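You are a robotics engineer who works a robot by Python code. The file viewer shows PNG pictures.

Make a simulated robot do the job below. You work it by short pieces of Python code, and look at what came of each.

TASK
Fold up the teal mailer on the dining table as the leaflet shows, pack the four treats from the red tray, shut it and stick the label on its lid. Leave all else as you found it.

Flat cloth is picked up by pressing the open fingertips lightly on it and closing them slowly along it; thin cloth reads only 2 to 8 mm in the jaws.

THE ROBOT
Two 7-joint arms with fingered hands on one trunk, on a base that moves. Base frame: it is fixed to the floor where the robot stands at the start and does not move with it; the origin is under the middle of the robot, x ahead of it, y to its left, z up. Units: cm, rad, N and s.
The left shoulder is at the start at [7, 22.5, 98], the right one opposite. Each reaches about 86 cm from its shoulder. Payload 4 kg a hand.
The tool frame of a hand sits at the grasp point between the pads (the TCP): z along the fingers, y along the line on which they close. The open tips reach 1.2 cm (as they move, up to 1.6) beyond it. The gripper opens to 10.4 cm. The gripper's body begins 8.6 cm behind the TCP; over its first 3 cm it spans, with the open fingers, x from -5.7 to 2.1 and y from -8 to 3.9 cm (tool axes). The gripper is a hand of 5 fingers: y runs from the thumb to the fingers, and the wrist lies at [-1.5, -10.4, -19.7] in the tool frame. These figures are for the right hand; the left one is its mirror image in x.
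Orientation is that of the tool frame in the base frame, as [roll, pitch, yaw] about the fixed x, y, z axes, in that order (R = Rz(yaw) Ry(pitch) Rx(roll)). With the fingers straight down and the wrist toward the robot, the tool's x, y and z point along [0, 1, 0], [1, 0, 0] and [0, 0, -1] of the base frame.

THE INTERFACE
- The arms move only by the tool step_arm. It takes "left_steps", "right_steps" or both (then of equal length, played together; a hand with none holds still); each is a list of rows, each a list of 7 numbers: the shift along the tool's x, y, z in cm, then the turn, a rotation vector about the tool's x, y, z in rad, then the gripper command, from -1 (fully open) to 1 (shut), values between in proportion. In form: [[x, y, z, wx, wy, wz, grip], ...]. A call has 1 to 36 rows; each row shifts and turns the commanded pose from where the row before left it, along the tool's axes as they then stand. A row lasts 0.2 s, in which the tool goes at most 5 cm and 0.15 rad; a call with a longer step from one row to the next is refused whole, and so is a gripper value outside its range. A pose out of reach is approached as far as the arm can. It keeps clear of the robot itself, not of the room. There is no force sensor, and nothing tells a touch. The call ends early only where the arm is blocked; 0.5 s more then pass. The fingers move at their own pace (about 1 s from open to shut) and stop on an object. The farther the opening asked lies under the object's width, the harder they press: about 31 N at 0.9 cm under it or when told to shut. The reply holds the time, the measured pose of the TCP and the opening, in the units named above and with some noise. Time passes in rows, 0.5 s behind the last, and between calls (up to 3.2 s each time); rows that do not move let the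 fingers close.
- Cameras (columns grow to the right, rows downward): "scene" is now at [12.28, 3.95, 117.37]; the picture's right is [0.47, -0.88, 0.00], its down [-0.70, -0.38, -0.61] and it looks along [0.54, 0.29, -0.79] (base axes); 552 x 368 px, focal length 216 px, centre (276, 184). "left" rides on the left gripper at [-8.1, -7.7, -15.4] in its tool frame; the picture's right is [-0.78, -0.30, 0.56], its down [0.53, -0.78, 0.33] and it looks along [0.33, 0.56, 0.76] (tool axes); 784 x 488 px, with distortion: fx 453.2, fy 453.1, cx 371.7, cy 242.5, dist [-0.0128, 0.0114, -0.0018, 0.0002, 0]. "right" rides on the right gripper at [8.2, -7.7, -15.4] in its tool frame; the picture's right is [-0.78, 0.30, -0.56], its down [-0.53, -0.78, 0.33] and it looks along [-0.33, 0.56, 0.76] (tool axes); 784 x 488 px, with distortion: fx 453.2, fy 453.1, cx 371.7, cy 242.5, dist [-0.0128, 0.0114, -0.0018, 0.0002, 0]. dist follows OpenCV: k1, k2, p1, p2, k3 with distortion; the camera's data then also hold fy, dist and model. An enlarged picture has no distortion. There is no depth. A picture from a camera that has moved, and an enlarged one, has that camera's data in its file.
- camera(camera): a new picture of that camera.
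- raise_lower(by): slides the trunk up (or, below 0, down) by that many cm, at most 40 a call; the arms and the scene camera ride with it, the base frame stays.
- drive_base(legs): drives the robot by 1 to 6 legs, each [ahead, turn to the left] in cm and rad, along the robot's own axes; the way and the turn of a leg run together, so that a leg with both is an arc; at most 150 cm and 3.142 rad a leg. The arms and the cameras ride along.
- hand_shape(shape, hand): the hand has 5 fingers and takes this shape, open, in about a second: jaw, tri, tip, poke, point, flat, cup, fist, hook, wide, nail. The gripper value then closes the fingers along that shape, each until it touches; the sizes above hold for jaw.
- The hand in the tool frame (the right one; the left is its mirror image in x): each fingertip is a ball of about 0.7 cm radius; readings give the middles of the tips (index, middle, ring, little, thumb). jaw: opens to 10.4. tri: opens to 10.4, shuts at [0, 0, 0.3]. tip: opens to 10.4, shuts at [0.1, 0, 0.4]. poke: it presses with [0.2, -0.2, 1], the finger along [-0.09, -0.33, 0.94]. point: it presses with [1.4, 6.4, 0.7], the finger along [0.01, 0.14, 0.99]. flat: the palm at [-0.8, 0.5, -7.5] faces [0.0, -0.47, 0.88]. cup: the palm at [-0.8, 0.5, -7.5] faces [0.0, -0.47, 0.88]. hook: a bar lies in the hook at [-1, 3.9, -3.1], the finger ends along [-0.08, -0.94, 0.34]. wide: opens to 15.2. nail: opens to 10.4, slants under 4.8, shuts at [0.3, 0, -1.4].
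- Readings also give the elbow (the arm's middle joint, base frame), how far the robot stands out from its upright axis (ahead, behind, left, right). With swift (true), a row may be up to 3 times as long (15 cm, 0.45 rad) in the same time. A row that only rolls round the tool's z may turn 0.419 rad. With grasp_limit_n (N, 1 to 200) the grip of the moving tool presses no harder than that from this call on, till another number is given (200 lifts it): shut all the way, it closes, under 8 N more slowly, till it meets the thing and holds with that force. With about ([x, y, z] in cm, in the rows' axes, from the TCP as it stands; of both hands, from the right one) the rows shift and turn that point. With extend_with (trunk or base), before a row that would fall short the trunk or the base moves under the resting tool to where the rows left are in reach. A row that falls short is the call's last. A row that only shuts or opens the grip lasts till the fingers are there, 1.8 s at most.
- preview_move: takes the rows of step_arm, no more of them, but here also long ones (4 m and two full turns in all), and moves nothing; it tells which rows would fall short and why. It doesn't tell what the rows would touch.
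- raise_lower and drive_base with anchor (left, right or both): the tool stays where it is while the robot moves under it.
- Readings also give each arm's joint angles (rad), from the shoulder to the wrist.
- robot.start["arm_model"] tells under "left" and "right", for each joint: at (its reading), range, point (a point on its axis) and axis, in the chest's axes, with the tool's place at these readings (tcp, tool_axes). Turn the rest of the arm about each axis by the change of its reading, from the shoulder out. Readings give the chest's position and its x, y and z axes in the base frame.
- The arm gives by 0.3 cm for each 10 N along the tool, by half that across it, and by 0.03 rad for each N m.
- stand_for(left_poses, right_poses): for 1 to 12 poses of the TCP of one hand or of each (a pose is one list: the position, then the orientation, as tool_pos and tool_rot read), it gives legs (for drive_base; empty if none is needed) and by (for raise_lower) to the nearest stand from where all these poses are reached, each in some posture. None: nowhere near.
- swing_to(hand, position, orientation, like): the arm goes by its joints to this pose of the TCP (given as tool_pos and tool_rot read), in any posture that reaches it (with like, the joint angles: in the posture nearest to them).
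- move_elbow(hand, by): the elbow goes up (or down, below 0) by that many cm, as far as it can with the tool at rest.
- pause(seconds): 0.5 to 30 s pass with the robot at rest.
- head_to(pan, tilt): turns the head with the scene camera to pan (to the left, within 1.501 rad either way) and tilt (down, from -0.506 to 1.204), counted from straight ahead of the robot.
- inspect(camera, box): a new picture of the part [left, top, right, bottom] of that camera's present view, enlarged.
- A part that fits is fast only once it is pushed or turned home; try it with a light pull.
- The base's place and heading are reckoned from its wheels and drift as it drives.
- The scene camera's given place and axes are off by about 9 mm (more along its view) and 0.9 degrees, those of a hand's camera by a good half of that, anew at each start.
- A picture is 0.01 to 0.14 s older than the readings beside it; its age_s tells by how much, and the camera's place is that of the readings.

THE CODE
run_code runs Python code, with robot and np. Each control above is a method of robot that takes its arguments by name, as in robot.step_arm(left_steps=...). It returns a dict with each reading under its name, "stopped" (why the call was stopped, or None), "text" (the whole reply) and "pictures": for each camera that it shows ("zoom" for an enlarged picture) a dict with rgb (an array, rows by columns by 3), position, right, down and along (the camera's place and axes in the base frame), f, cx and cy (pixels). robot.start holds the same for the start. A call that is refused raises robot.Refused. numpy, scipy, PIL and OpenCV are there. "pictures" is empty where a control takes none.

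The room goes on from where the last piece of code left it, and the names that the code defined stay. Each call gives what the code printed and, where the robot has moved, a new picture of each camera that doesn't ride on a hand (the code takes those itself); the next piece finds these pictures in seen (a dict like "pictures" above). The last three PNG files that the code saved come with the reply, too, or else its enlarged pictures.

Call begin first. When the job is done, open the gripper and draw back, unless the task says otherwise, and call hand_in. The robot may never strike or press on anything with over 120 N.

Request:
begin()

```text
The code runs in /workdir/runs/start0.
time_s: 0.0
left_tool_pos: [34.98, 43.25, 94.32]
left_tool_rot: [3.141, 0.0, 1.571]
left_gripper_width: 10.37
left_shape: jaw
left_fingertips: [[-0.62, 5.86, 0.31], [1.05, 5.91, 0.4], [2.79, 6.04, 0.01], [4.38, 5.76, -1.9], [0.02, -5.87, 0.18]]
left_joint angles: [-0.009, 1.264, 0.904, 2.204, 1.503, -1.894, 0.405]
left_elbow: [8.3, 54.46, 89.28]
right_tool_pos: [60.99, 1.01, 90.61]
right_tool_rot: [3.14, 0.0, 1.57]
right_gripper_width: 10.36
right_shape: jaw
right_fingertips: [[0.62, 5.73, 0.34], [-1.14, 5.89, 0.36], [-2.81, 5.94, -0.01], [-4.37, 5.69, -1.88], [0.01, -5.93, 0.22]]
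right_joint angles: [1.29, 0.003, -0.742, 1.463, 0.45, -1.93, 0.798]
right_elbow: [38.96, -21.22, 90.23]
trunk travel left (down, up): [-47.5, 46.5]
robot x, y, heading: [-0.15, -0.12, -0.003]
stands out: [68.6, 27.0, 61.4, 30.8]
chest position: [0.04, -0.01, 97.98]
chest axes: [[1.0, 0.0, -0.0001], [0.0, 1.0, -0.0002], [0.0001, 0.0002, 1.0]]
head pan, tilt: [0.492, 0.915]
at 0 s; pictures: scene
```

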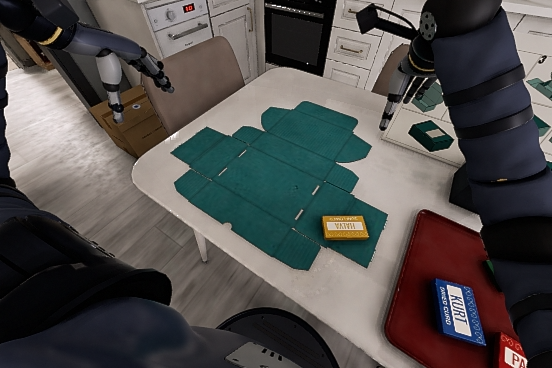

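```python
import json
print({k:(v if k not in('pictures',) else None) for k,v in robot.start.items() if k!='text'})
from PIL import Image
def save(p,name,scale=1):
    im=Image.fromarray(p['rgb'] if isinstance(p,dict) else p)
    if scale!=1: im=im.resize((int(im.width*scale),int(im.height*scale)),Image.LANCZOS)
    im.save(name)
r=robot.camera(camera='left'); save(r['pictures']['left'],'l.png')
r=robot.camera(camera='right'); save(r['pictures']['right'],'r.png')
r=robot.inspect(camera='scene',box=[140,60,420,290]); save(r['pictures']['zoom'],'z.png')
print({k:v for k,v in r['pictures']['zoom'].items() if k!='rgb'}, r['pictures']['zoom']['rgb'].shape)
```

```text
{'stopped': None, 'time_s': 0.0, 'left_tool_pos': [34.98, 43.25, 94.32], 'left_tool_rot': [3.141, 0.0, 1.571], 'left_gripper_width': 10.37, 'left_shape': 'jaw', 'left_fingertips': [[-0.62, 5.86, 0.31], [1.05, 5.91, 0.4], [2.79, 6.04, 0.01], [4.38, 5.76, -1.9], [0.02, -5.87, 0.18]], 'left_joint angles': [-0.009, 1.264, 0.904, 2.204, 1.503, -1.894, 0.405], 'left_elbow': [8.3, 54.46, 89.28], 'right_tool_pos': [60.99, 1.01, 90.61], 'right_tool_rot': [3.14, 0.0, 1.57], 'right_gripper_width': 10.36, 'right_shape': 'jaw', 'right_fingertips': [[0.62, 5.73, 0.34], [-1.14, 5.89, 0.36], [-2.81, 5.94, -0.01], [-4.37, 5.69, -1.88], [0.01, -5.93, 0.22]], 'right_joint angles': [1.29, 0.003, -0.742, 1.463, 0.45, -1.93, 0.798], 'right_elbow': [38.96, -21.22, 90.23], 'trunk travel left (down, up)': [-47.5, 46.5], 'robot x, y, heading': [-0.15, -0.12, -0.003], 'stands out': [68.6, 27.0, 61.4, 30.8], 'chest position': [0.04, -0.01, 97.98], 'chest axes': [[1.0, 0.0, -0.0001], [0.0, 1.0, -0.0002], [0.0001, 0.0002, 1.0]], 'head pan, tilt': [0.492, 0.915], 'pictures': None, 'arm_model': {'left': {'at': [-0.0082, 1.26432, 0.90408, 2.20418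, 1.50343, -1.89421, 0.40457], 'range': [[-1.15192, 2.96706], [-0.40143, 2.56563], [-2.56563, 2.56563], [0.03491, 2.51327], [-2.86234, 2.86234], [-2.00713, 2.00713], [-3.00197, 3.00197]], 'point': [[6.99, 15.48, 0.01], [6.99, 22.48, 0.01], [6.96, 31.92, -2.97], [8.16, 54.42, -8.45], [13.9, 52.53, -0.33], [24.54, 44.66, 16.07], [27.85, 44.66, 11.68]], 'axis': [[0.0, -1.0, -0.0002], [1.0, 0.0, -0.008], [0.0024, -0.9535, 0.3015], [0.781, -0.1865, -0.596], [-0.5048, 0.3734, -0.7783], [-0.3143, -0.9192, -0.2371], [-0.6019, -0.0002, 0.7985]], 'slides': [False, False, False, False, False, False, False], 'tcp': [34.99, 43.16, -3.65], 'tool_axes': [[0.0, 1.0, 0.0003], [1.0, 0.0, 0.0001], [0.0001, 0.0003, -1.0]]}, 'right': {'at': [1.28927, 0.00384, -0.74089, 1.46241, 0.44995, -1.93103, 0.79849], 'range': [[-1.15192, 2.96706], [-0.40143, 2.56563], [-2.56563, 2.56563], [0.03491, 2.51327], [-2.86234, 2.86234], [-2.00713, 2.00713], [-3.00197, 3.00197]], 'point': [[6.99, -15.52, 0.0], [6.99, -22.52, 0.0], [16.5, -22.56, -2.75], [39.1, -21.29, -7.74], [44.04, -14.8, -1.76], [50.58, -0.66, 12.45], [53.89, -0.67, 8.05]], 'axis': [[0.0, -1.0, -0.0002], [-0.2777, 0.0002, -0.9607], [0.9607, -0.0037, -0.2777], [0.1848, -0.738, 0.6491], [0.31, 0.6705, 0.6741], [0.572, -0.6978, 0.431], [0.6014, -0.0005, -0.799]], 'slides': [False, False, False, False, False, False, False], 'tcp': [61.01, 0.83, -7.28], 'tool_axes': [[0.0004, 1.0, -0.0004], [1.0, -0.0004, -0.0005], [-0.0005, -0.0004, -1.0]]}}}
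{'position': array([ 12.28,   3.95, 117.37]), 'right': array([ 4.733e-01, -8.809e-01,  1.000e-04]), 'down': array([-0.6979, -0.375 , -0.6102]), 'along': array([ 0.5376,  0.2887, -0.7922]), 'f': 346.1, 'cx': 269.6, 'cy': 198.4, 'age_s': 0.094} (368, 552, 3)
at 0 s; pictures: l.png, r.png, z.png
```

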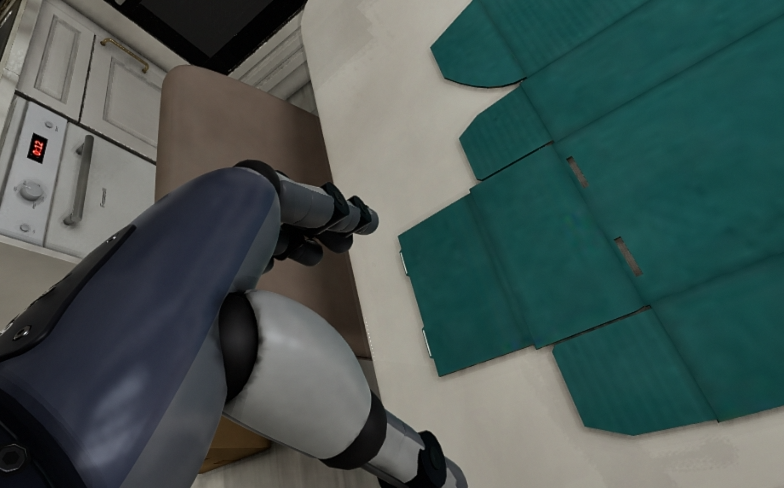

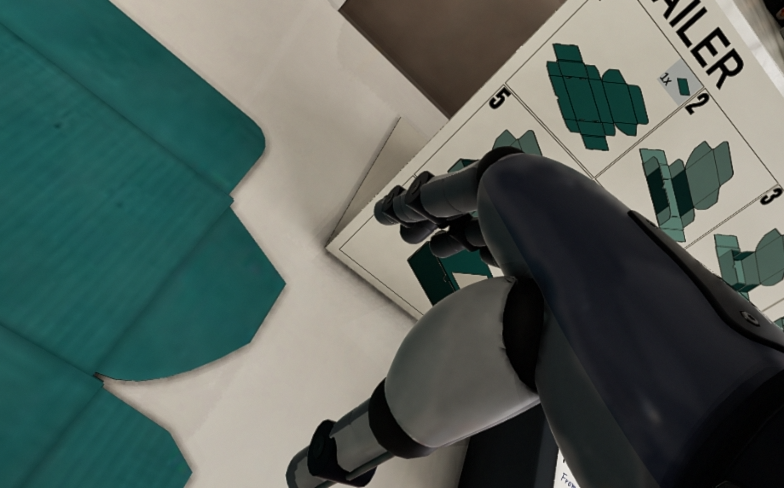

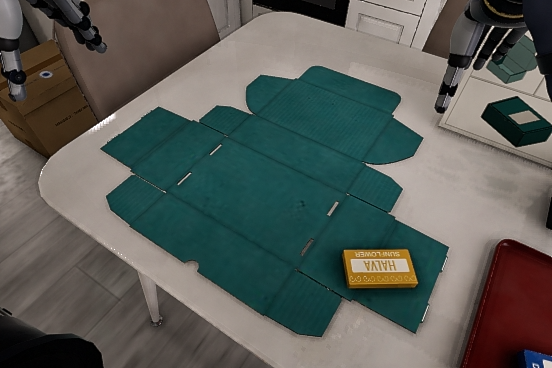

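```python
from scipy.spatial.transform import Rotation as Rot
import cv2, time
np.set_printoptions(precision=2,suppress=True,linewidth=160)
S={'last':robot.start}
def Rm(rpy): return Rot.from_euler('xyz',rpy).as_matrix()
def upd(r):
    if 'left_tool_pos' in r: S['last']=r
    return r
def pose(h,r=None):
    r=r or S['last']; return np.array(r[h+'_tool_pos']),Rm(r[h+'_tool_rot'])
GR={'left':-1,'right':-1}
def rows_to(p0,R0,p1,R1,grip,n=None,v=3.0,w=0.12):
    dp=np.linalg.norm(p1-p0); rv=Rot.from_matrix(R0.T@R1).as_rotvec()
    if n is None: n=max(1,int(np.ceil(max(dp/v,np.linalg.norm(rv)/w))))
    rows=[];R=R0.copy()
    for i in range(n):
        d=R.T@(p1-p0)/n
        rows.append(list(d)+list(rv/n)+[grip])
        R=R@Rot.from_rotvec(rv/n).as_matrix()
    return [[float(x) for x in r] for r in rows]
r=robot.pause(seconds=0.5); upd(r); print(r['text'])
p,R=pose('right')
rows=rows_to(p,R,p+np.array([-5,-5,15]),R,-1)
print(robot.preview_move(right_steps=rows)['text'])
r=upd(robot.step_arm(right_steps=rows)); print(r['text'])
```

```text
time_s: 0.5
left_tool_pos: [34.98, 43.26, 94.32]
left_tool_rot: [3.141, 0.0, 1.571]
left_gripper_width: 10.37
left_shape: jaw
left_fingertips: [[-0.62, 5.86, 0.31], [1.05, 5.91, 0.4], [2.79, 6.04, 0.01], [4.38, 5.76, -1.9], [0.02, -5.87, 0.18]]
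left_joint angles: [-0.009, 1.264, 0.904, 2.204, 1.503, -1.894, 0.405]
left_elbow: [8.3, 54.46, 89.28]
right_tool_pos: [60.99, 1.01, 90.62]
right_tool_rot: [3.14, 0.0, 1.57]
right_gripper_width: 10.36
right_shape: jaw
right_fingertips: [[0.62, 5.73, 0.34], [-1.14, 5.89, 0.36], [-2.81, 5.94, -0.01], [-4.37, 5.69, -1.88], [0.01, -5.93, 0.22]]
right_joint angles: [1.29, 0.003, -0.742, 1.463, 0.45, -1.93, 0.799]
right_elbow: [39.13, -21.13, 90.35]
trunk travel left (down, up): [-47.5, 46.5]
robot x, y, heading: [-0.15, -0.12, -0.003]
stands out: [68.6, 27.0, 61.4, 30.8]
chest position: [0.04, -0.01, 97.98]
chest axes: [[1.0, 0.0, -0.0001], [0.0, 1.0, -0.0002], [0.0001, 0.0002, 1.0]]
head pan, tilt: [0.492, 0.915]
every row is in reach
right fingertips at the last pose, as now bent (base frame): [[61.9, -3.5, 105.4], [62.0, -5.2, 105.3], [62.0, -6.9, 105.7], [61.8, -8.4, 107.6], [50.2, -4.1, 105.5]]
time_s: 2.2
left_tool_pos: [34.98, 43.26, 94.29]
left_tool_rot: [3.141, 0.0, 1.571]
left_gripper_width: 10.37
left_shape: jaw
left_fingertips: [[-0.62, 5.86, 0.31], [1.05, 5.91, 0.4], [2.79, 6.04, 0.01], [4.38, 5.76, -1.9], [0.02, -5.87, 0.18]]
left_joint angles: [-0.009, 1.257, 0.902, 2.208, 1.497, -1.894, 0.401]
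left_elbow: [8.29, 54.45, 89.3]
right_tool_pos: [56.04, -4.24, 105.78]
right_tool_rot: [3.14, 0.002, 1.57]
right_gripper_width: 10.4
right_shape: jaw
right_fingertips: [[0.62, 5.73, 0.34], [-1.14, 5.89, 0.36], [-2.81, 5.94, -0.01], [-4.37, 5.69, -1.88], [0.01, -5.93, 0.22]]
right_joint angles: [1.827, 0.271, -1.038, 1.466, 1.127, -1.922, 1.016]
right_elbow: [37.46, -29.62, 107.28]
right joints allow a turn about the tool's z of: [1.396, -2.094]
trunk travel left (down, up): [-47.5, 46.5]
robot x, y, heading: [-0.15, -0.12, -0.003]
stands out: [63.7, 27.0, 61.4, 37.4]
chest position: [0.04, 0.08, 98.0]
chest axes: [[1.0, 0.0, -0.0001], [0.0, 1.0, -0.0001], [0.0001, 0.0001, 1.0]]
head pan, tilt: [0.492, 0.915]
at 2 s; pictures: scene
```

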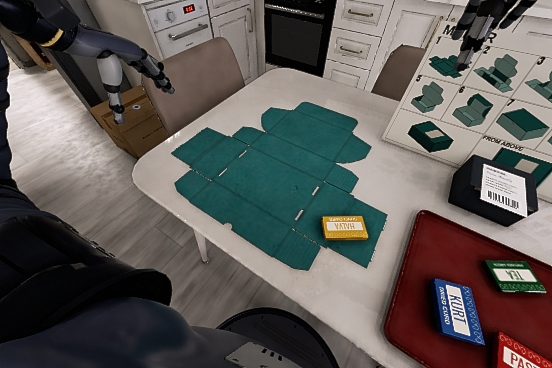

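```python
p,R=pose('right')
r=upd(robot.step_arm(right_steps=rows_to(p,R,np.array([42,-32,108.]),R,-1)))
r=upd(robot.head_to(pan=-0.1,tilt=0.7)); print(r['text'])
r=robot.camera(camera='scene'); save(r['pictures']['scene'],'s.png',2)
```

```text
time_s: 6.2
left_tool_pos: [34.99, 43.25, 94.31]
left_tool_rot: [3.141, 0.0, 1.571]
left_gripper_width: 10.37
left_shape: jaw
left_fingertips: [[-0.62, 5.86, 0.31], [1.05, 5.91, 0.4], [2.79, 6.04, 0.01], [4.38, 5.76, -1.9], [0.02, -5.87, 0.18]]
left_joint angles: [-0.005, 1.267, 0.902, 2.201, 1.506, -1.894, 0.405]
left_elbow: [8.05, 54.58, 89.73]
right_tool_pos: [42.2, -31.77, 108.0]
right_tool_rot: [3.14, 0.002, 1.57]
right_gripper_width: 10.4
right_shape: jaw
right_fingertips: [[0.62, 5.73, 0.34], [-1.14, 5.89, 0.36], [-2.81, 5.94, -0.01], [-4.37, 5.69, -1.88], [0.01, -5.93, 0.22]]
right_joint angles: [2.08, 1.154, -1.119, 1.911, 1.628, -1.899, 0.756]
right_elbow: [19.98, -51.96, 105.86]
trunk travel left (down, up): [-47.5, 46.5]
robot x, y, heading: [-0.15, -0.12, -0.003]
stands out: [49.8, 27.0, 61.5, 59.4]
chest position: [-0.06, 0.04, 97.85]
chest axes: [[1.0, 0.0, -0.0001], [0.0, 1.0, 0.0], [0.0001, 0.0, 1.0]]
head pan, tilt: [-0.098, 0.7]
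at 6 s; pictures: scene, s.png
```

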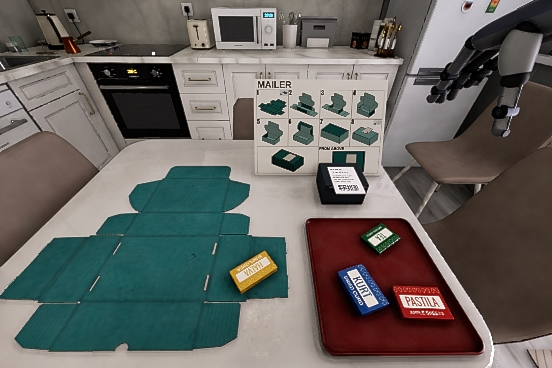

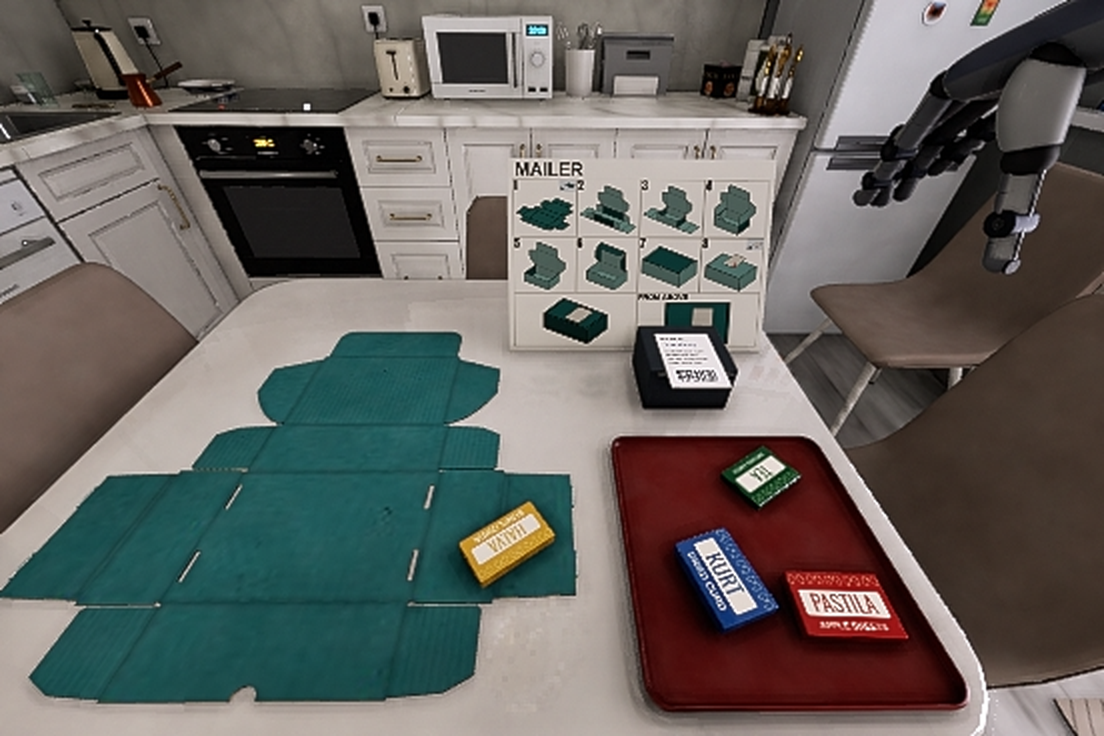

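```python
def zoom(cam,box,name,scale=2):
    r=robot.inspect(camera=cam,box=box); z=r['pictures']['zoom']; save(z,name,scale); return z
z=zoom('scene',[250,76,390,180],'z1.png')
z=zoom('scene',[253,86,323,148],'z2.png')
z=zoom('scene',[316,86,386,148],'z3.png')
```

```text
at 6 s; pictures: z1.png, z2.png, z3.png
```

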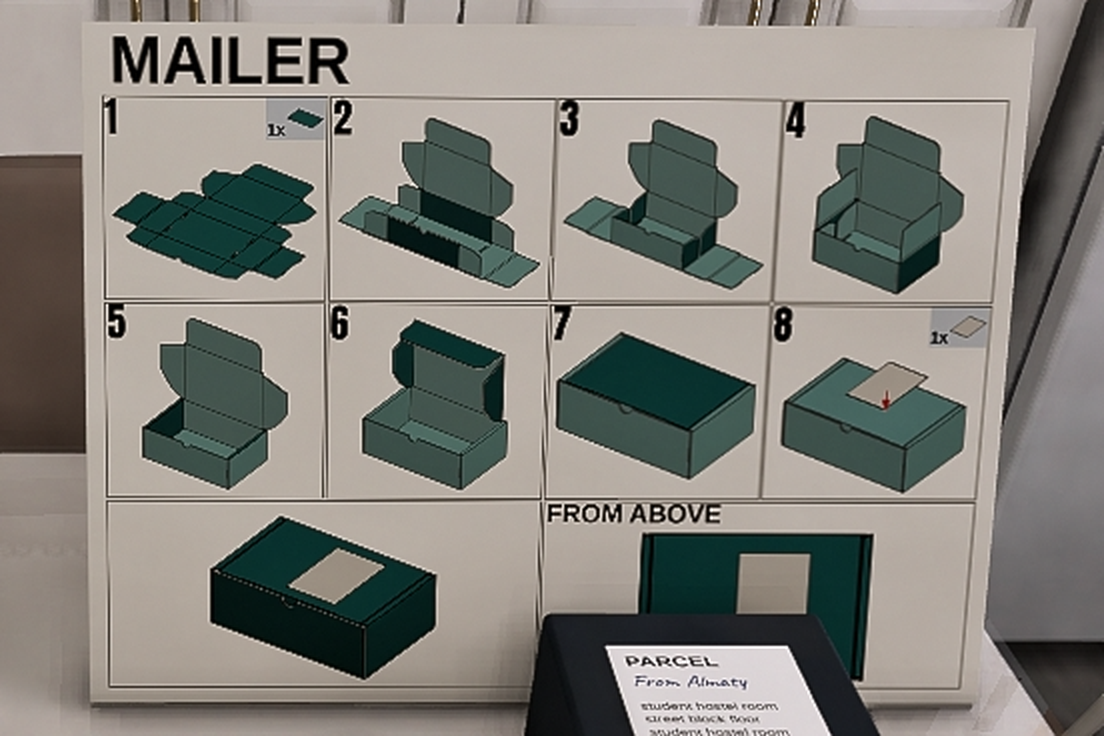

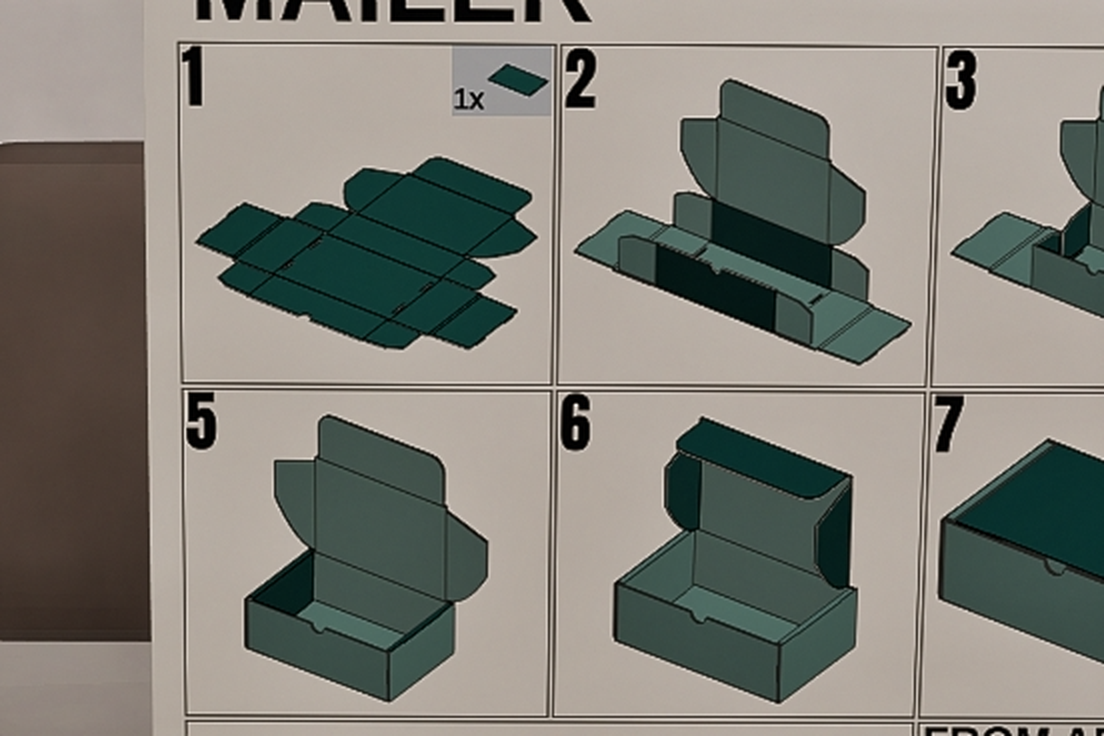

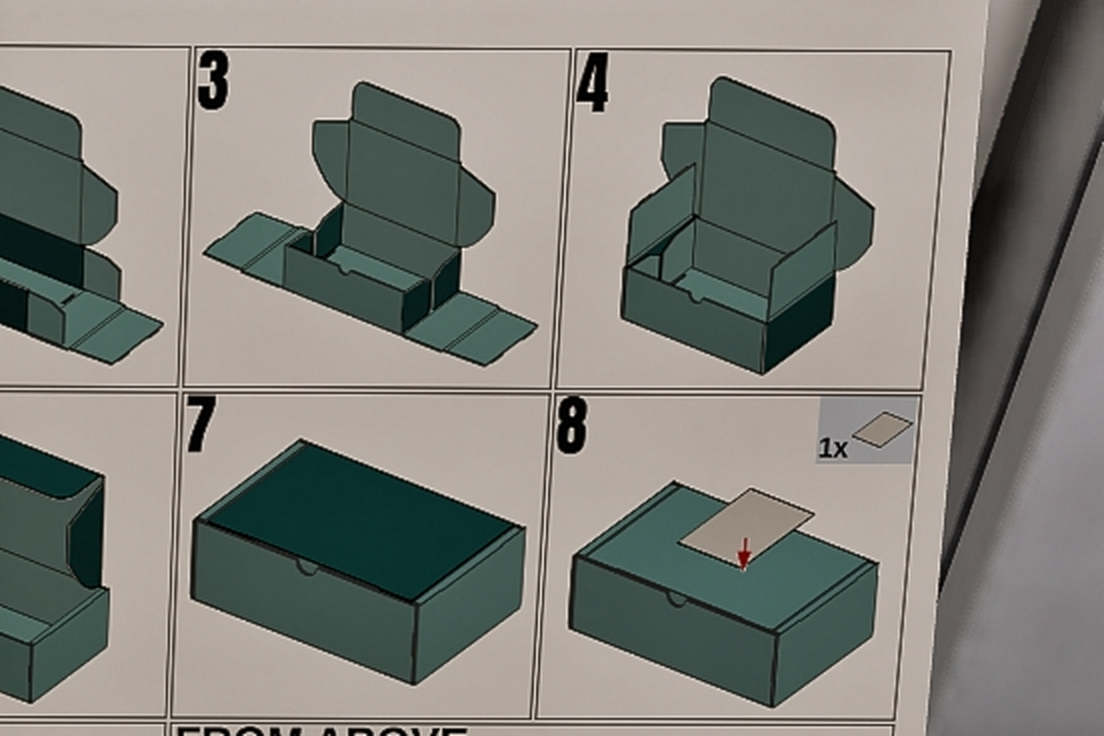

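```python
def cam(name):
    r=robot.camera(camera=name); return r['pictures'][name]
def ray(p,u,v):
    if 'dist' in p and p['dist'] is not None:
        K=np.array([[p['f'],0,p['cx']],[0,p.get('fy',p['f']),p['cy']],[0,0,1.]])
        x,y=cv2.undistortPoints(np.array([[[u,v]]],float),K,np.array(p['dist'],float))[0,0]
    else:
        x=(u-p['cx'])/p['f']; y=(v-p['cy'])/p.get('fy',p['f'])
    d=np.array(p['along'])+x*np.array(p['right'])+y*np.array(p['down'])
    return np.array(p['position'],float),d/np.linalg.norm(d)
def hit(p,u,v,z):
    o,d=ray(p,u,v); return o+d*(z-o[2])/d[2]
def proj(p,P):
    P=np.atleast_2d(np.array(P,float))-np.array(p['position'])
    X=np.stack([P@np.array(p['right']),P@np.array(p['down']),P@np.array(p['along'])],-1)
    x=X[:,0]/X[:,2];y=X[:,1]/X[:,2]
    if 'dist' in p and p['dist'] is not None:
        k1,k2,p1,p2,k3=p['dist']; r2=x*x+y*y; r2c=np.minimum(r2,2); c=1+k1*r2c+k2*r2c**2
        x,y=x*c+2*p1*x*y+p2*(r2+2*x*x), y*c+p1*(r2+2*y*y)+2*p2*x*y
    uv=np.stack([p['cx']+p['f']*x,p['cy']+p.get('fy',p['f'])*y],-1)
    uv[X[:,2]<=0]=-1e4
    return uv
def tri(*obs):
    A=np.zeros((3,3));b=np.zeros(3);rs=[]
    for p,u,v in obs:
        o,d=ray(p,u,v);M=np.eye(3)-np.outer(d,d);A+=M;b+=M@o;rs.append((o,M))
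    X=np.linalg.solve(A,b); return X,[float(np.linalg.norm(M@(X-o))) for o,M in rs]
def ortho(p,z,x0,x1,y0,y1,s=15,grid=5):
    # top view: up = +x, left = +y
    H=int((x1-x0)*s);W=int((y1-y0)*s)
    xs=x1-(np.arange(H)+.5)/s; ys=y1-(np.arange(W)+.5)/s
    X,Y=np.meshgrid(xs,ys,indexing='ij')
    uv=proj(p,np.stack([X.ravel(),Y.ravel(),np.full(X.size,z)],-1)).reshape(H,W,2).astype(np.float32)
    im=cv2.remap(np.ascontiguousarray(p['rgb']),uv[...,0],uv[...,1],cv2.INTER_CUBIC)
    if grid:
        for x in np.arange(np.ceil(x0/grid)*grid,x1,grid):
            r=int((x1-x)*s); cv2.line(im,(0,r),(8,r),(255,255,0),1); cv2.putText(im,f'{x:g}',(10,r+4),0,0.4,(255,255,0),1)
            for y in np.arange(np.ceil(y0/grid)*grid,y1,grid):
                cv2.drawMarker(im,(int((y1-y)*s),r),(255,255,0),cv2.MARKER_CROSS,5)
        for y in np.arange(np.ceil(y0/grid)*grid,y1,grid):
            c=int((y1-y)*s); cv2.putText(im,f'{y:g}',(c-8,12),0,0.4,(255,255,0),1)
    return im
r=upd(robot.head_to(pan=0.35,tilt=0.85))
PL=cam('left'); save(PL,'l.png',1.5)
PS=cam('scene'); save(PS,'s.png',2)
print({k:v for k,v in PL.items() if k!='rgb'});print({k:v for k,v in PS.items() if k!='rgb'})
```

```text
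{'position': array([ 27.28,  35.13, 109.79]), 'right': array([-0.3 , -0.78, -0.56]), 'down': array([-0.78,  0.54, -0.33]), 'along': array([ 0.56,  0.33, -0.76]), 'f': 453.2, 'cx': 371.7, 'cy': 242.5, 'fy': 453.1, 'dist': array([-0.01,  0.01, -0.  ,  0.  ,  0.  ]), 'model': 'radial', 'age_s': 0.11}
{'position': array([ 13.15,   2.99, 117.8 ]), 'right': array([ 0.34, -0.94,  0.  ]), 'down': array([-0.71, -0.26, -0.66]), 'along': array([ 0.62,  0.23, -0.75]), 'f': 216.3, 'cx': 276.0, 'cy': 184.0, 'age_s': 0.092}
at 7 s; pictures: scene, l.png, s.png
```

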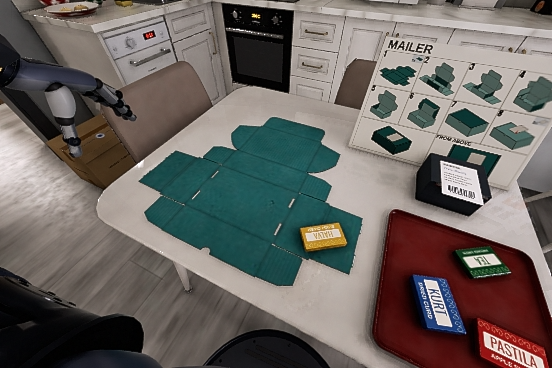

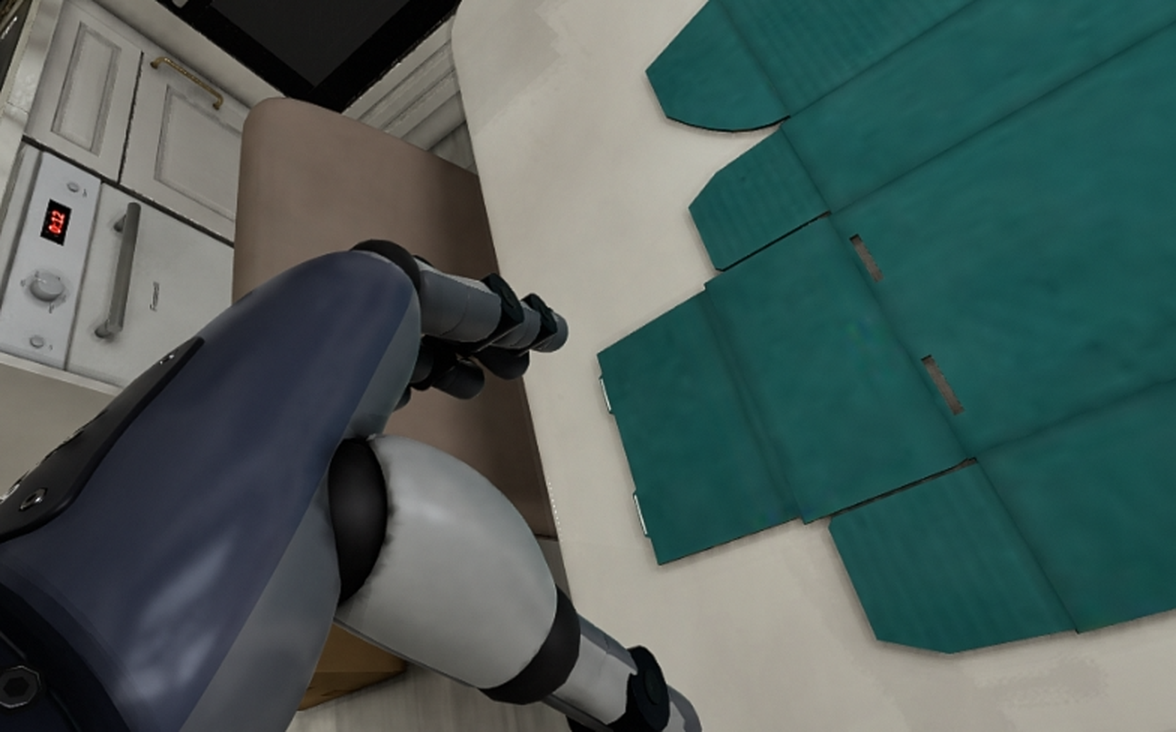

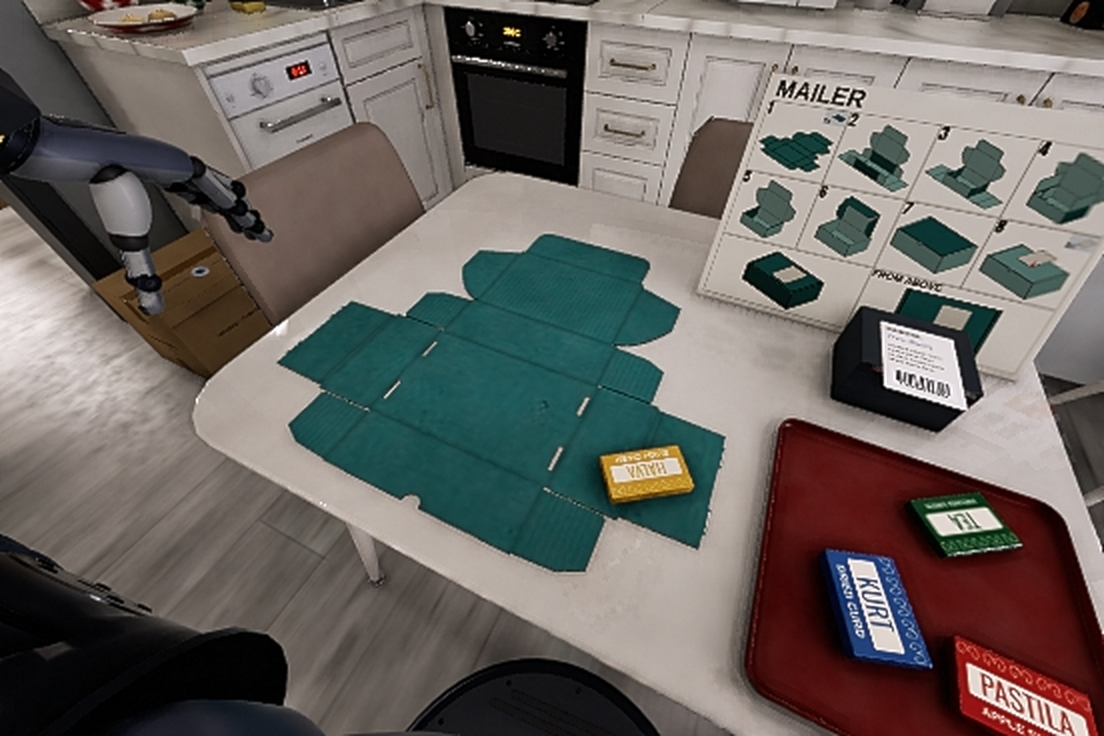

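```python
for a,b in [((598,354),(352,302)),((659,564),(278,363)),((647,70),(479,251)),((973,458),(369,410)),((831,212),(443,329)),((1077,632),(326,458))]:
    print(tri((PL,a[0]/1.5,a[1]/1.5),(PS,b[0]/2,b[1]/2)))
z=zoom('scene',[125,105,375,300],'z.png')
save(ortho(z,75,20,90,-15,50,s=15),'o.png')
```

```text
(array([49.1 , 46.53, 77.54]), [0.5180383334761712, 0.5180383334761937])
(array([36.55, 48.44, 76.74]), [0.6431183587408925, 0.6431183587408977])
(array([66.61, 35.12, 77.57]), [0.2800090441703568, 0.28000904417034334])
(array([34.43, 33.33, 76.42]), [0.5805102882146406, 0.5805102882146445])
(array([48.73, 31.66, 77.16]), [0.33396678783321443, 0.33396678783320105])
(array([27.39, 34.01, 76.1 ]), [0.42415470681989687, 0.42415470681989986])
at 7 s; pictures: z.png, o.png
```

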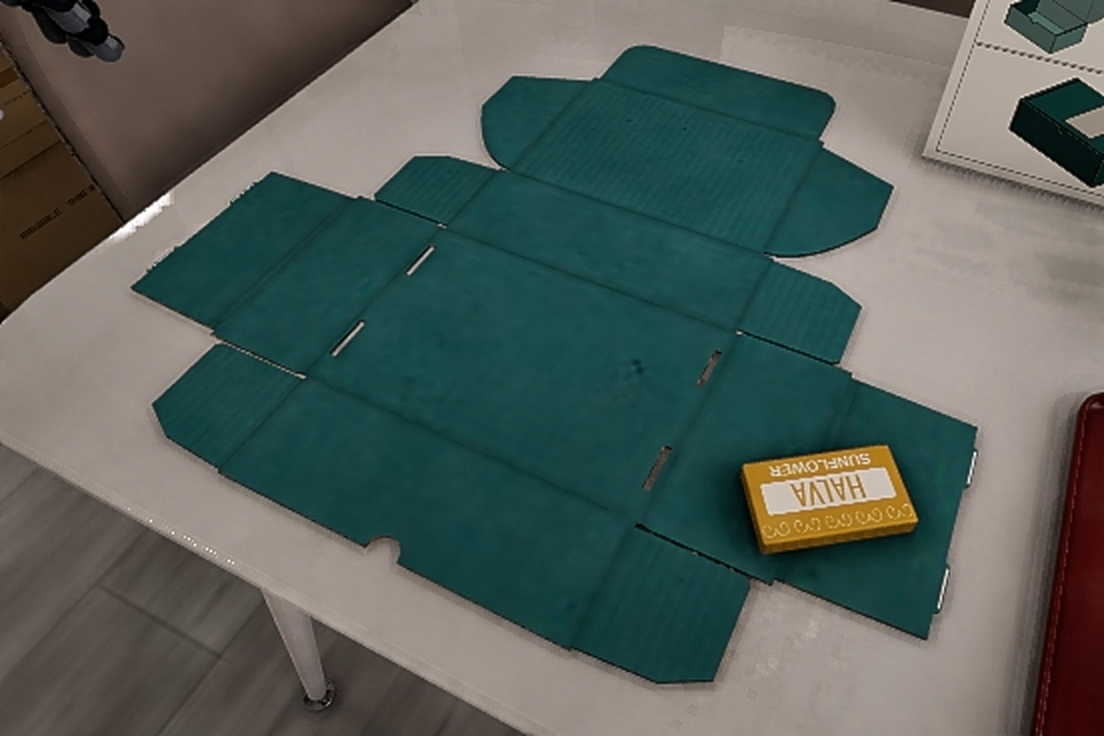

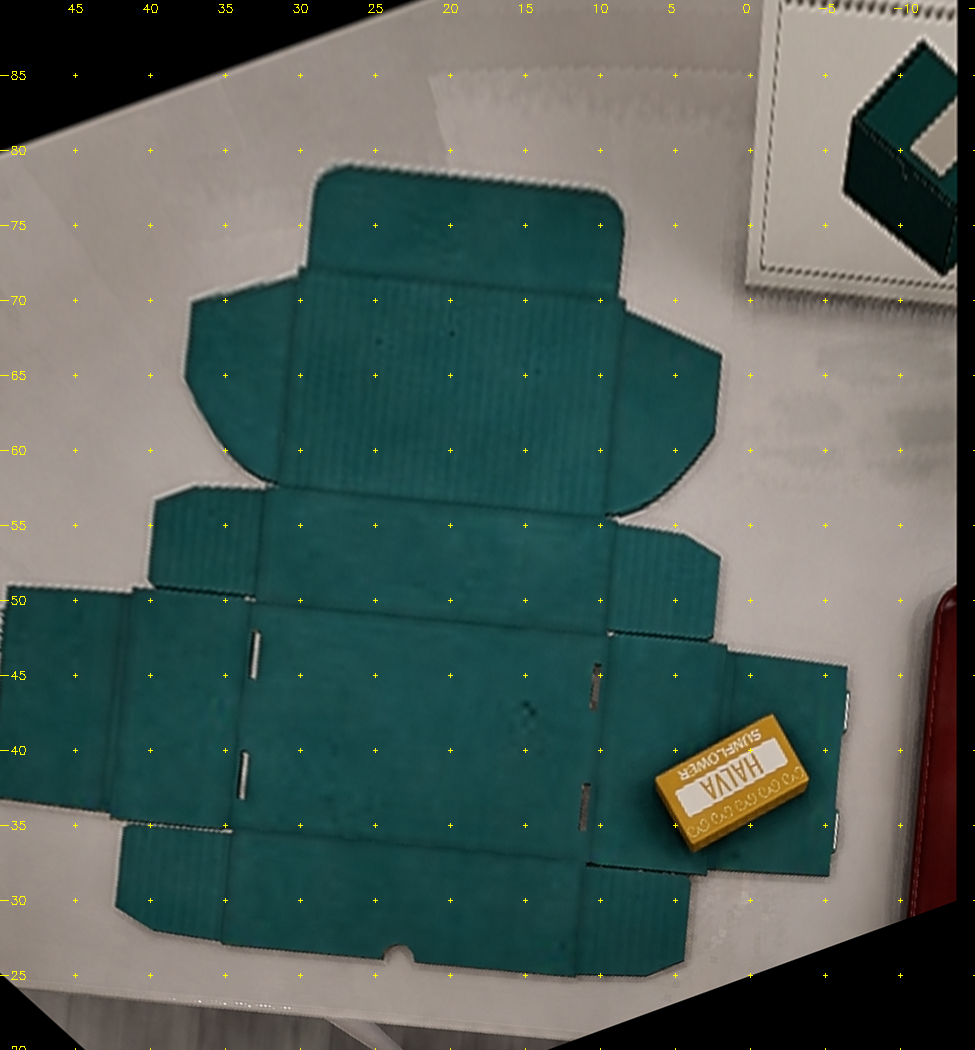

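```python
import os
print(os.cpu_count())
z=zoom('scene',[405,140,505,225],'z1.png')
z=zoom('scene',[360,200,552,368],'z2.png')
z=zoom('scene',[290,200,380,290],'z3.png')
```

```text
2
at 7 s; pictures: z1.png, z2.png, z3.png
```

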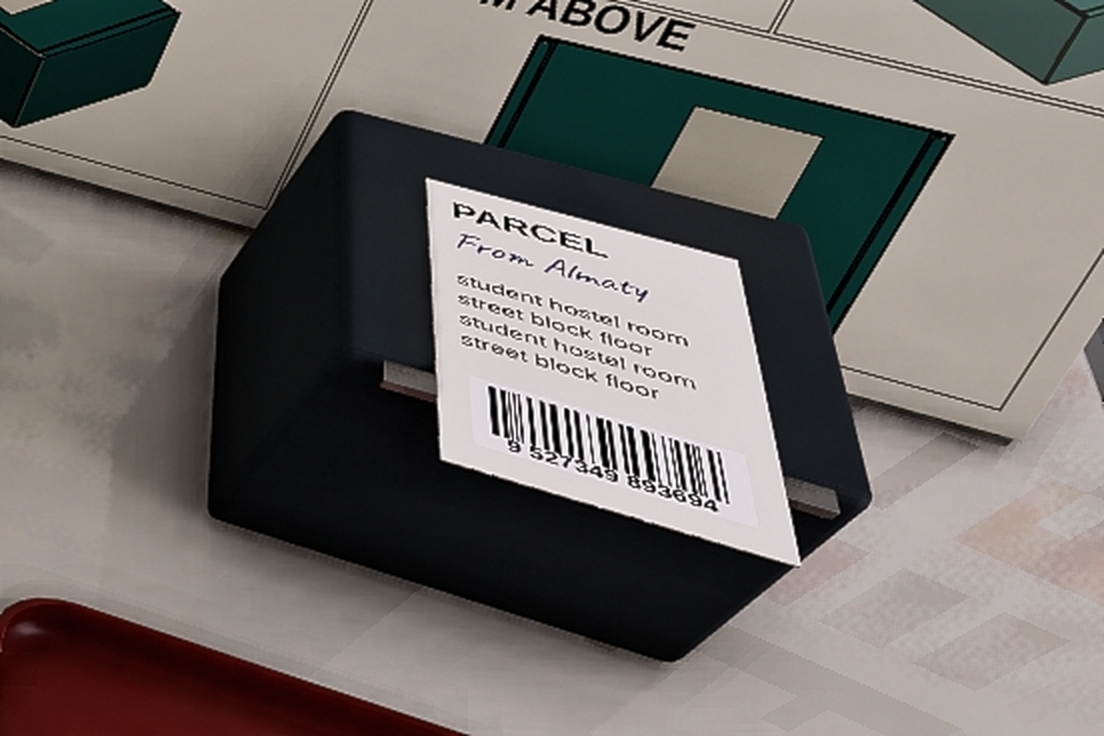

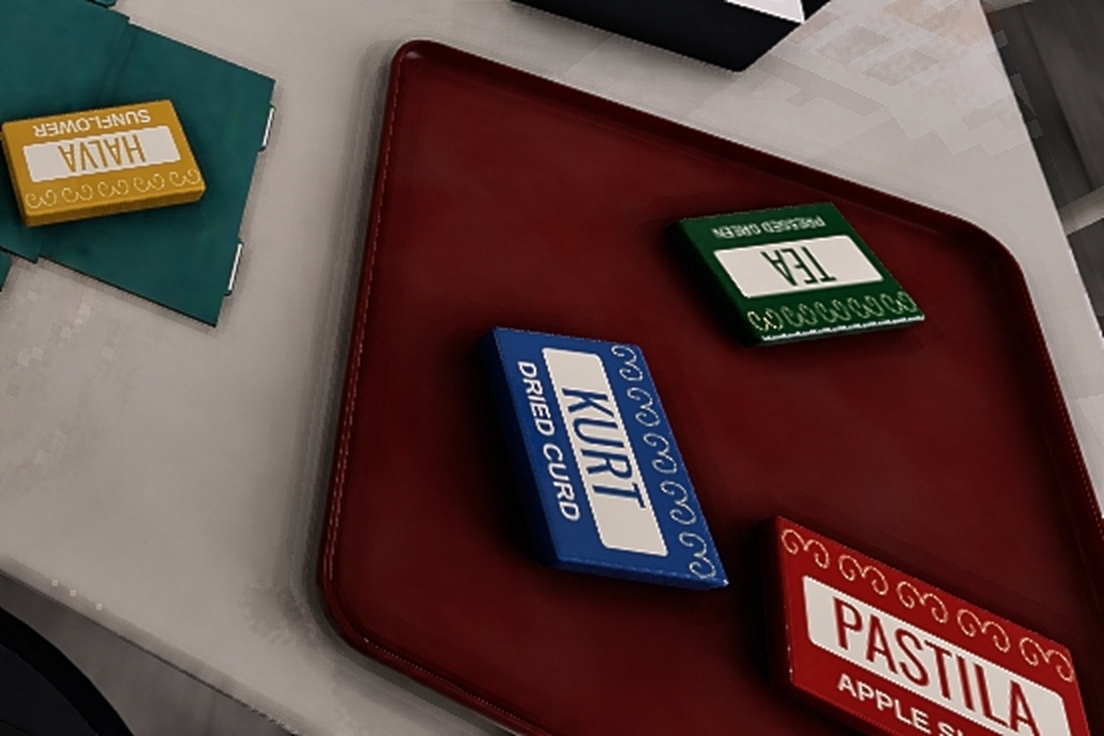

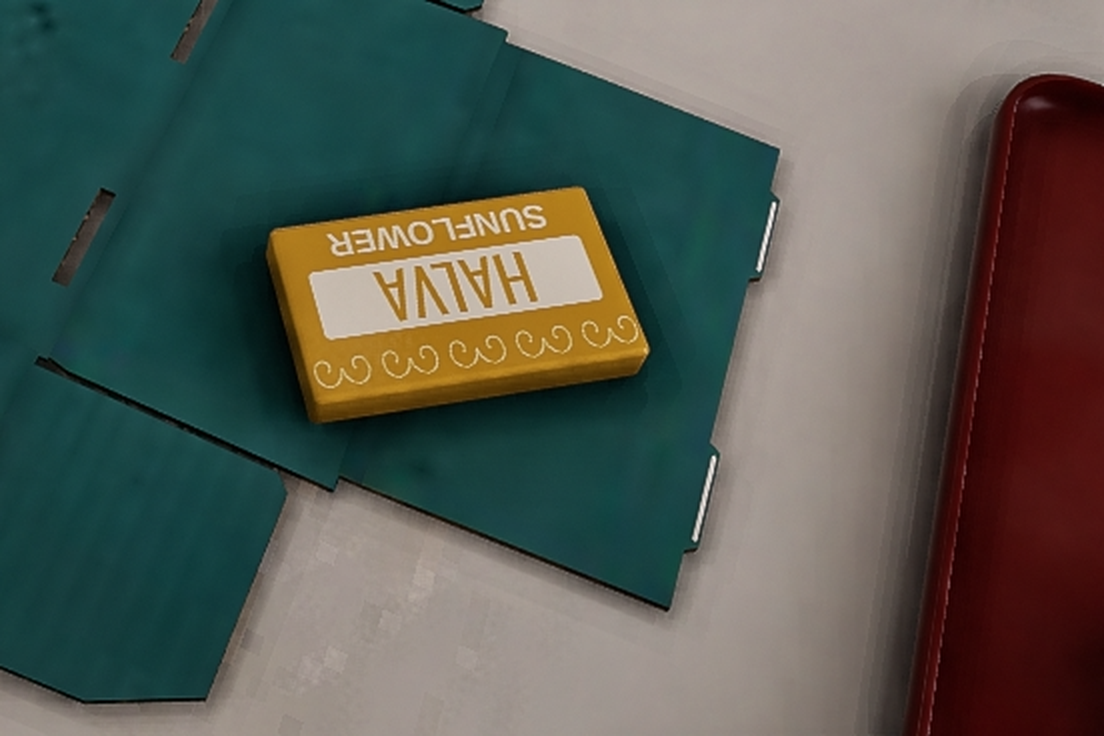

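```python
R0=np.array([[0,1,0],[1,0,0],[0,0,-1.]])  # columns = tool axes
def Rz(a): return Rot.from_euler('z',a,degrees=True).as_matrix()
def Ry(a): return Rot.from_euler('y',a,degrees=True).as_matrix()
def Rx(a): return Rot.from_euler('x',a,degrees=True).as_matrix()
def brief(r,hs=('left','right')):
    s=''
    for h in hs:
        s+=f"{h[0]}: {r[h+'_tool_pos']} {r[h+'_tool_rot']} w={r[h+'_gripper_width']} "
    print(s,'t',r['time_s'],'STOP '+str(r['stopped']) if r['stopped'] else '')
def go(h,p1,R1=None,grip=None,v=3.0,w=0.12,n=None,quiet=False,**kw):
    p,R=pose(h)
    if R1 is None: R1=R
    if grip is not None: GR[h]=grip
    rows=rows_to(p,R,np.array(p1,float),R1,GR[h],n=n,v=v,w=w)
    for i in range(0,len(rows),36):
        r=upd(robot.step_arm(**{h+'_steps':rows[i:i+36]},**kw))
        if r['stopped']: break
    if not quiet or r['stopped']: brief(r,[h])
    return r
CAL=[]
def calshot(h):
    upd(robot.pause(seconds=0.5))
    r=robot.camera(camera=h); p=r['pictures'][h]; CAL.append((h,p,S['last'])); return p
calshot('left')
for pos,R in [([38,32,98],Rz(-30)@R0),([45,35,100],Rz(-60)@R0),([40,25,98],Rz(0)@R0),([48,30,95],Rz(-40)@Ry(20)@R0),([42,40,96],Rz(-75)@R0)]:
    go('left',pos,R); calshot('left')
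go('left',[35,43,96],R0)
im=np.vstack([np.hstack([CAL[i+j][1]['rgb'] for j in range(3)]) for i in (0,3)]); save(im,'c.png',0.6)
```

```text
l: [37.97, 31.83, 98.11] [-3.141, 0.006, 1.051] w=10.37  t 9.5 
l: [45.11, 35.12, 100.1] [-3.139, -0.007, 0.518] w=10.37  t 11.7 
l: [40.07, 24.99, 97.97] [3.139, -0.003, 1.573] w=10.37  t 14.4 
l: [47.91, 29.86, 94.85] [-2.788, 0.003, 0.869] w=10.37  t 16.7 
l: [41.92, 39.97, 96.13] [3.135, -0.006, 0.265] w=10.37  t 18.9 
l: [35.08, 43.1, 96.05] [-3.14, -0.004, 1.573] w=10.37  t 22.1
at 22 s; pictures: scene, c.png
```

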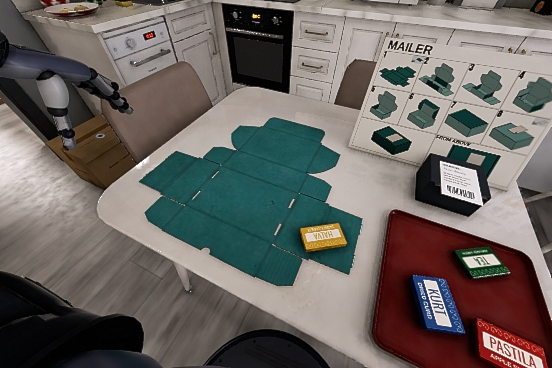

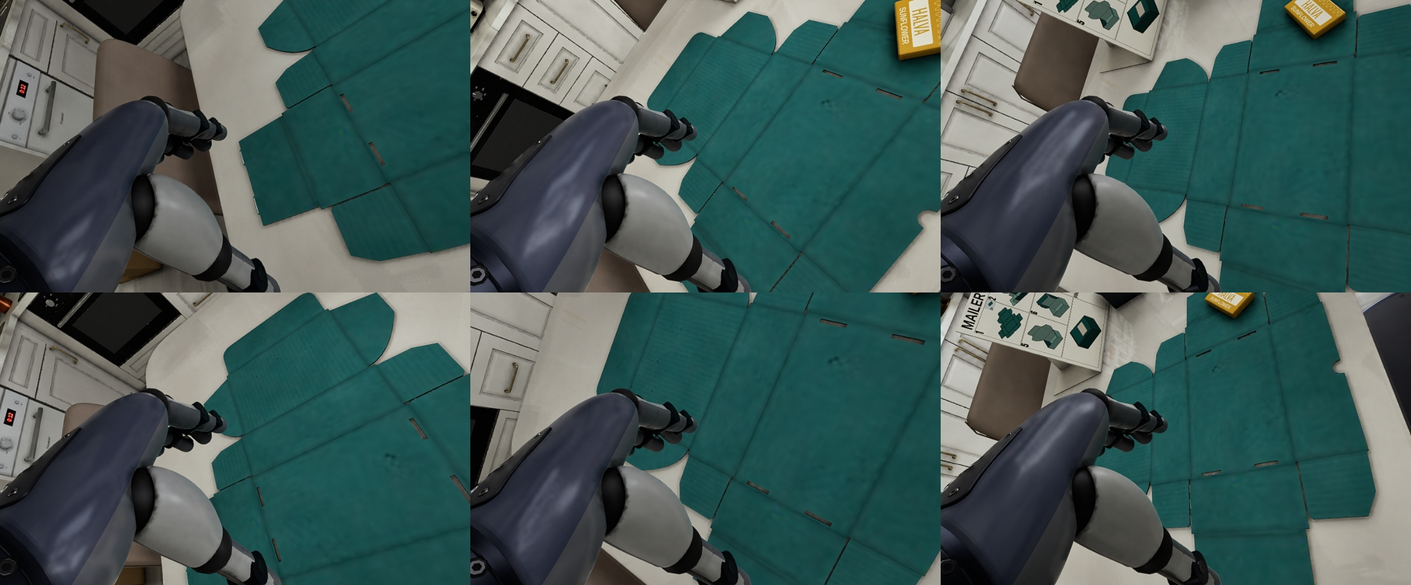

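```python
for pos,R in [([40,-5,102],Rz(15)@R0),([40,10,98],Rz(30)@R0),([45,10,100],Rz(60)@R0),([40,20,98],Rz(0)@R0),([48,15,95],Rz(40)@Ry(20)@R0),([42,5,96],Rz(75)@R0)]:
    go('right',pos,R); calshot('right')
go('right',[38,-15,102],R0)
im=np.vstack([np.hstack([CAL[6+i+j][1]['rgb'] for j in range(3)]) for i in (0,3)]); save(im,'c.png',0.6)
for k in range(3):
    brief(upd(robot.step_arm(right_steps=[[0,0,0,0,0,0,-1]])),['right'])
```

```text
r: [39.88, -5.11, 101.97] [3.14, 0.005, 1.83] w=10.4  t 24.6 
r: [40.08, 9.84, 97.96] [3.141, 0.005, 2.095] w=10.4  t 26.8 
r: [44.96, 10.07, 99.81] [3.14, -0.005, 2.62] w=10.4  t 28.8 
r: [39.82, 20.07, 98.23] [3.136, 0.002, 1.569] w=10.4  t 31.5 
r: [48.01, 14.92, 94.85] [-2.788, -0.007, 2.272] w=10.4  t 33.8 
r: [42.17, 4.93, 96.01] [3.139, 0.003, 2.882] w=10.4  t 35.9 
r: [37.96, -14.79, 101.92] [-3.142, -0.002, 1.568] w=10.4  t 39.1 
r: [37.95, -14.77, 101.92] [-3.142, 0.0, 1.57] w=10.4  t 39.3 
r: [37.96, -14.76, 101.93] [-3.142, 0.0, 1.57] w=10.4  t 39.6 
r: [37.96, -14.76, 101.93] [-3.142, 0.0, 1.57] w=10.4  t 39.9
at 40 s; pictures: scene, c.png
```

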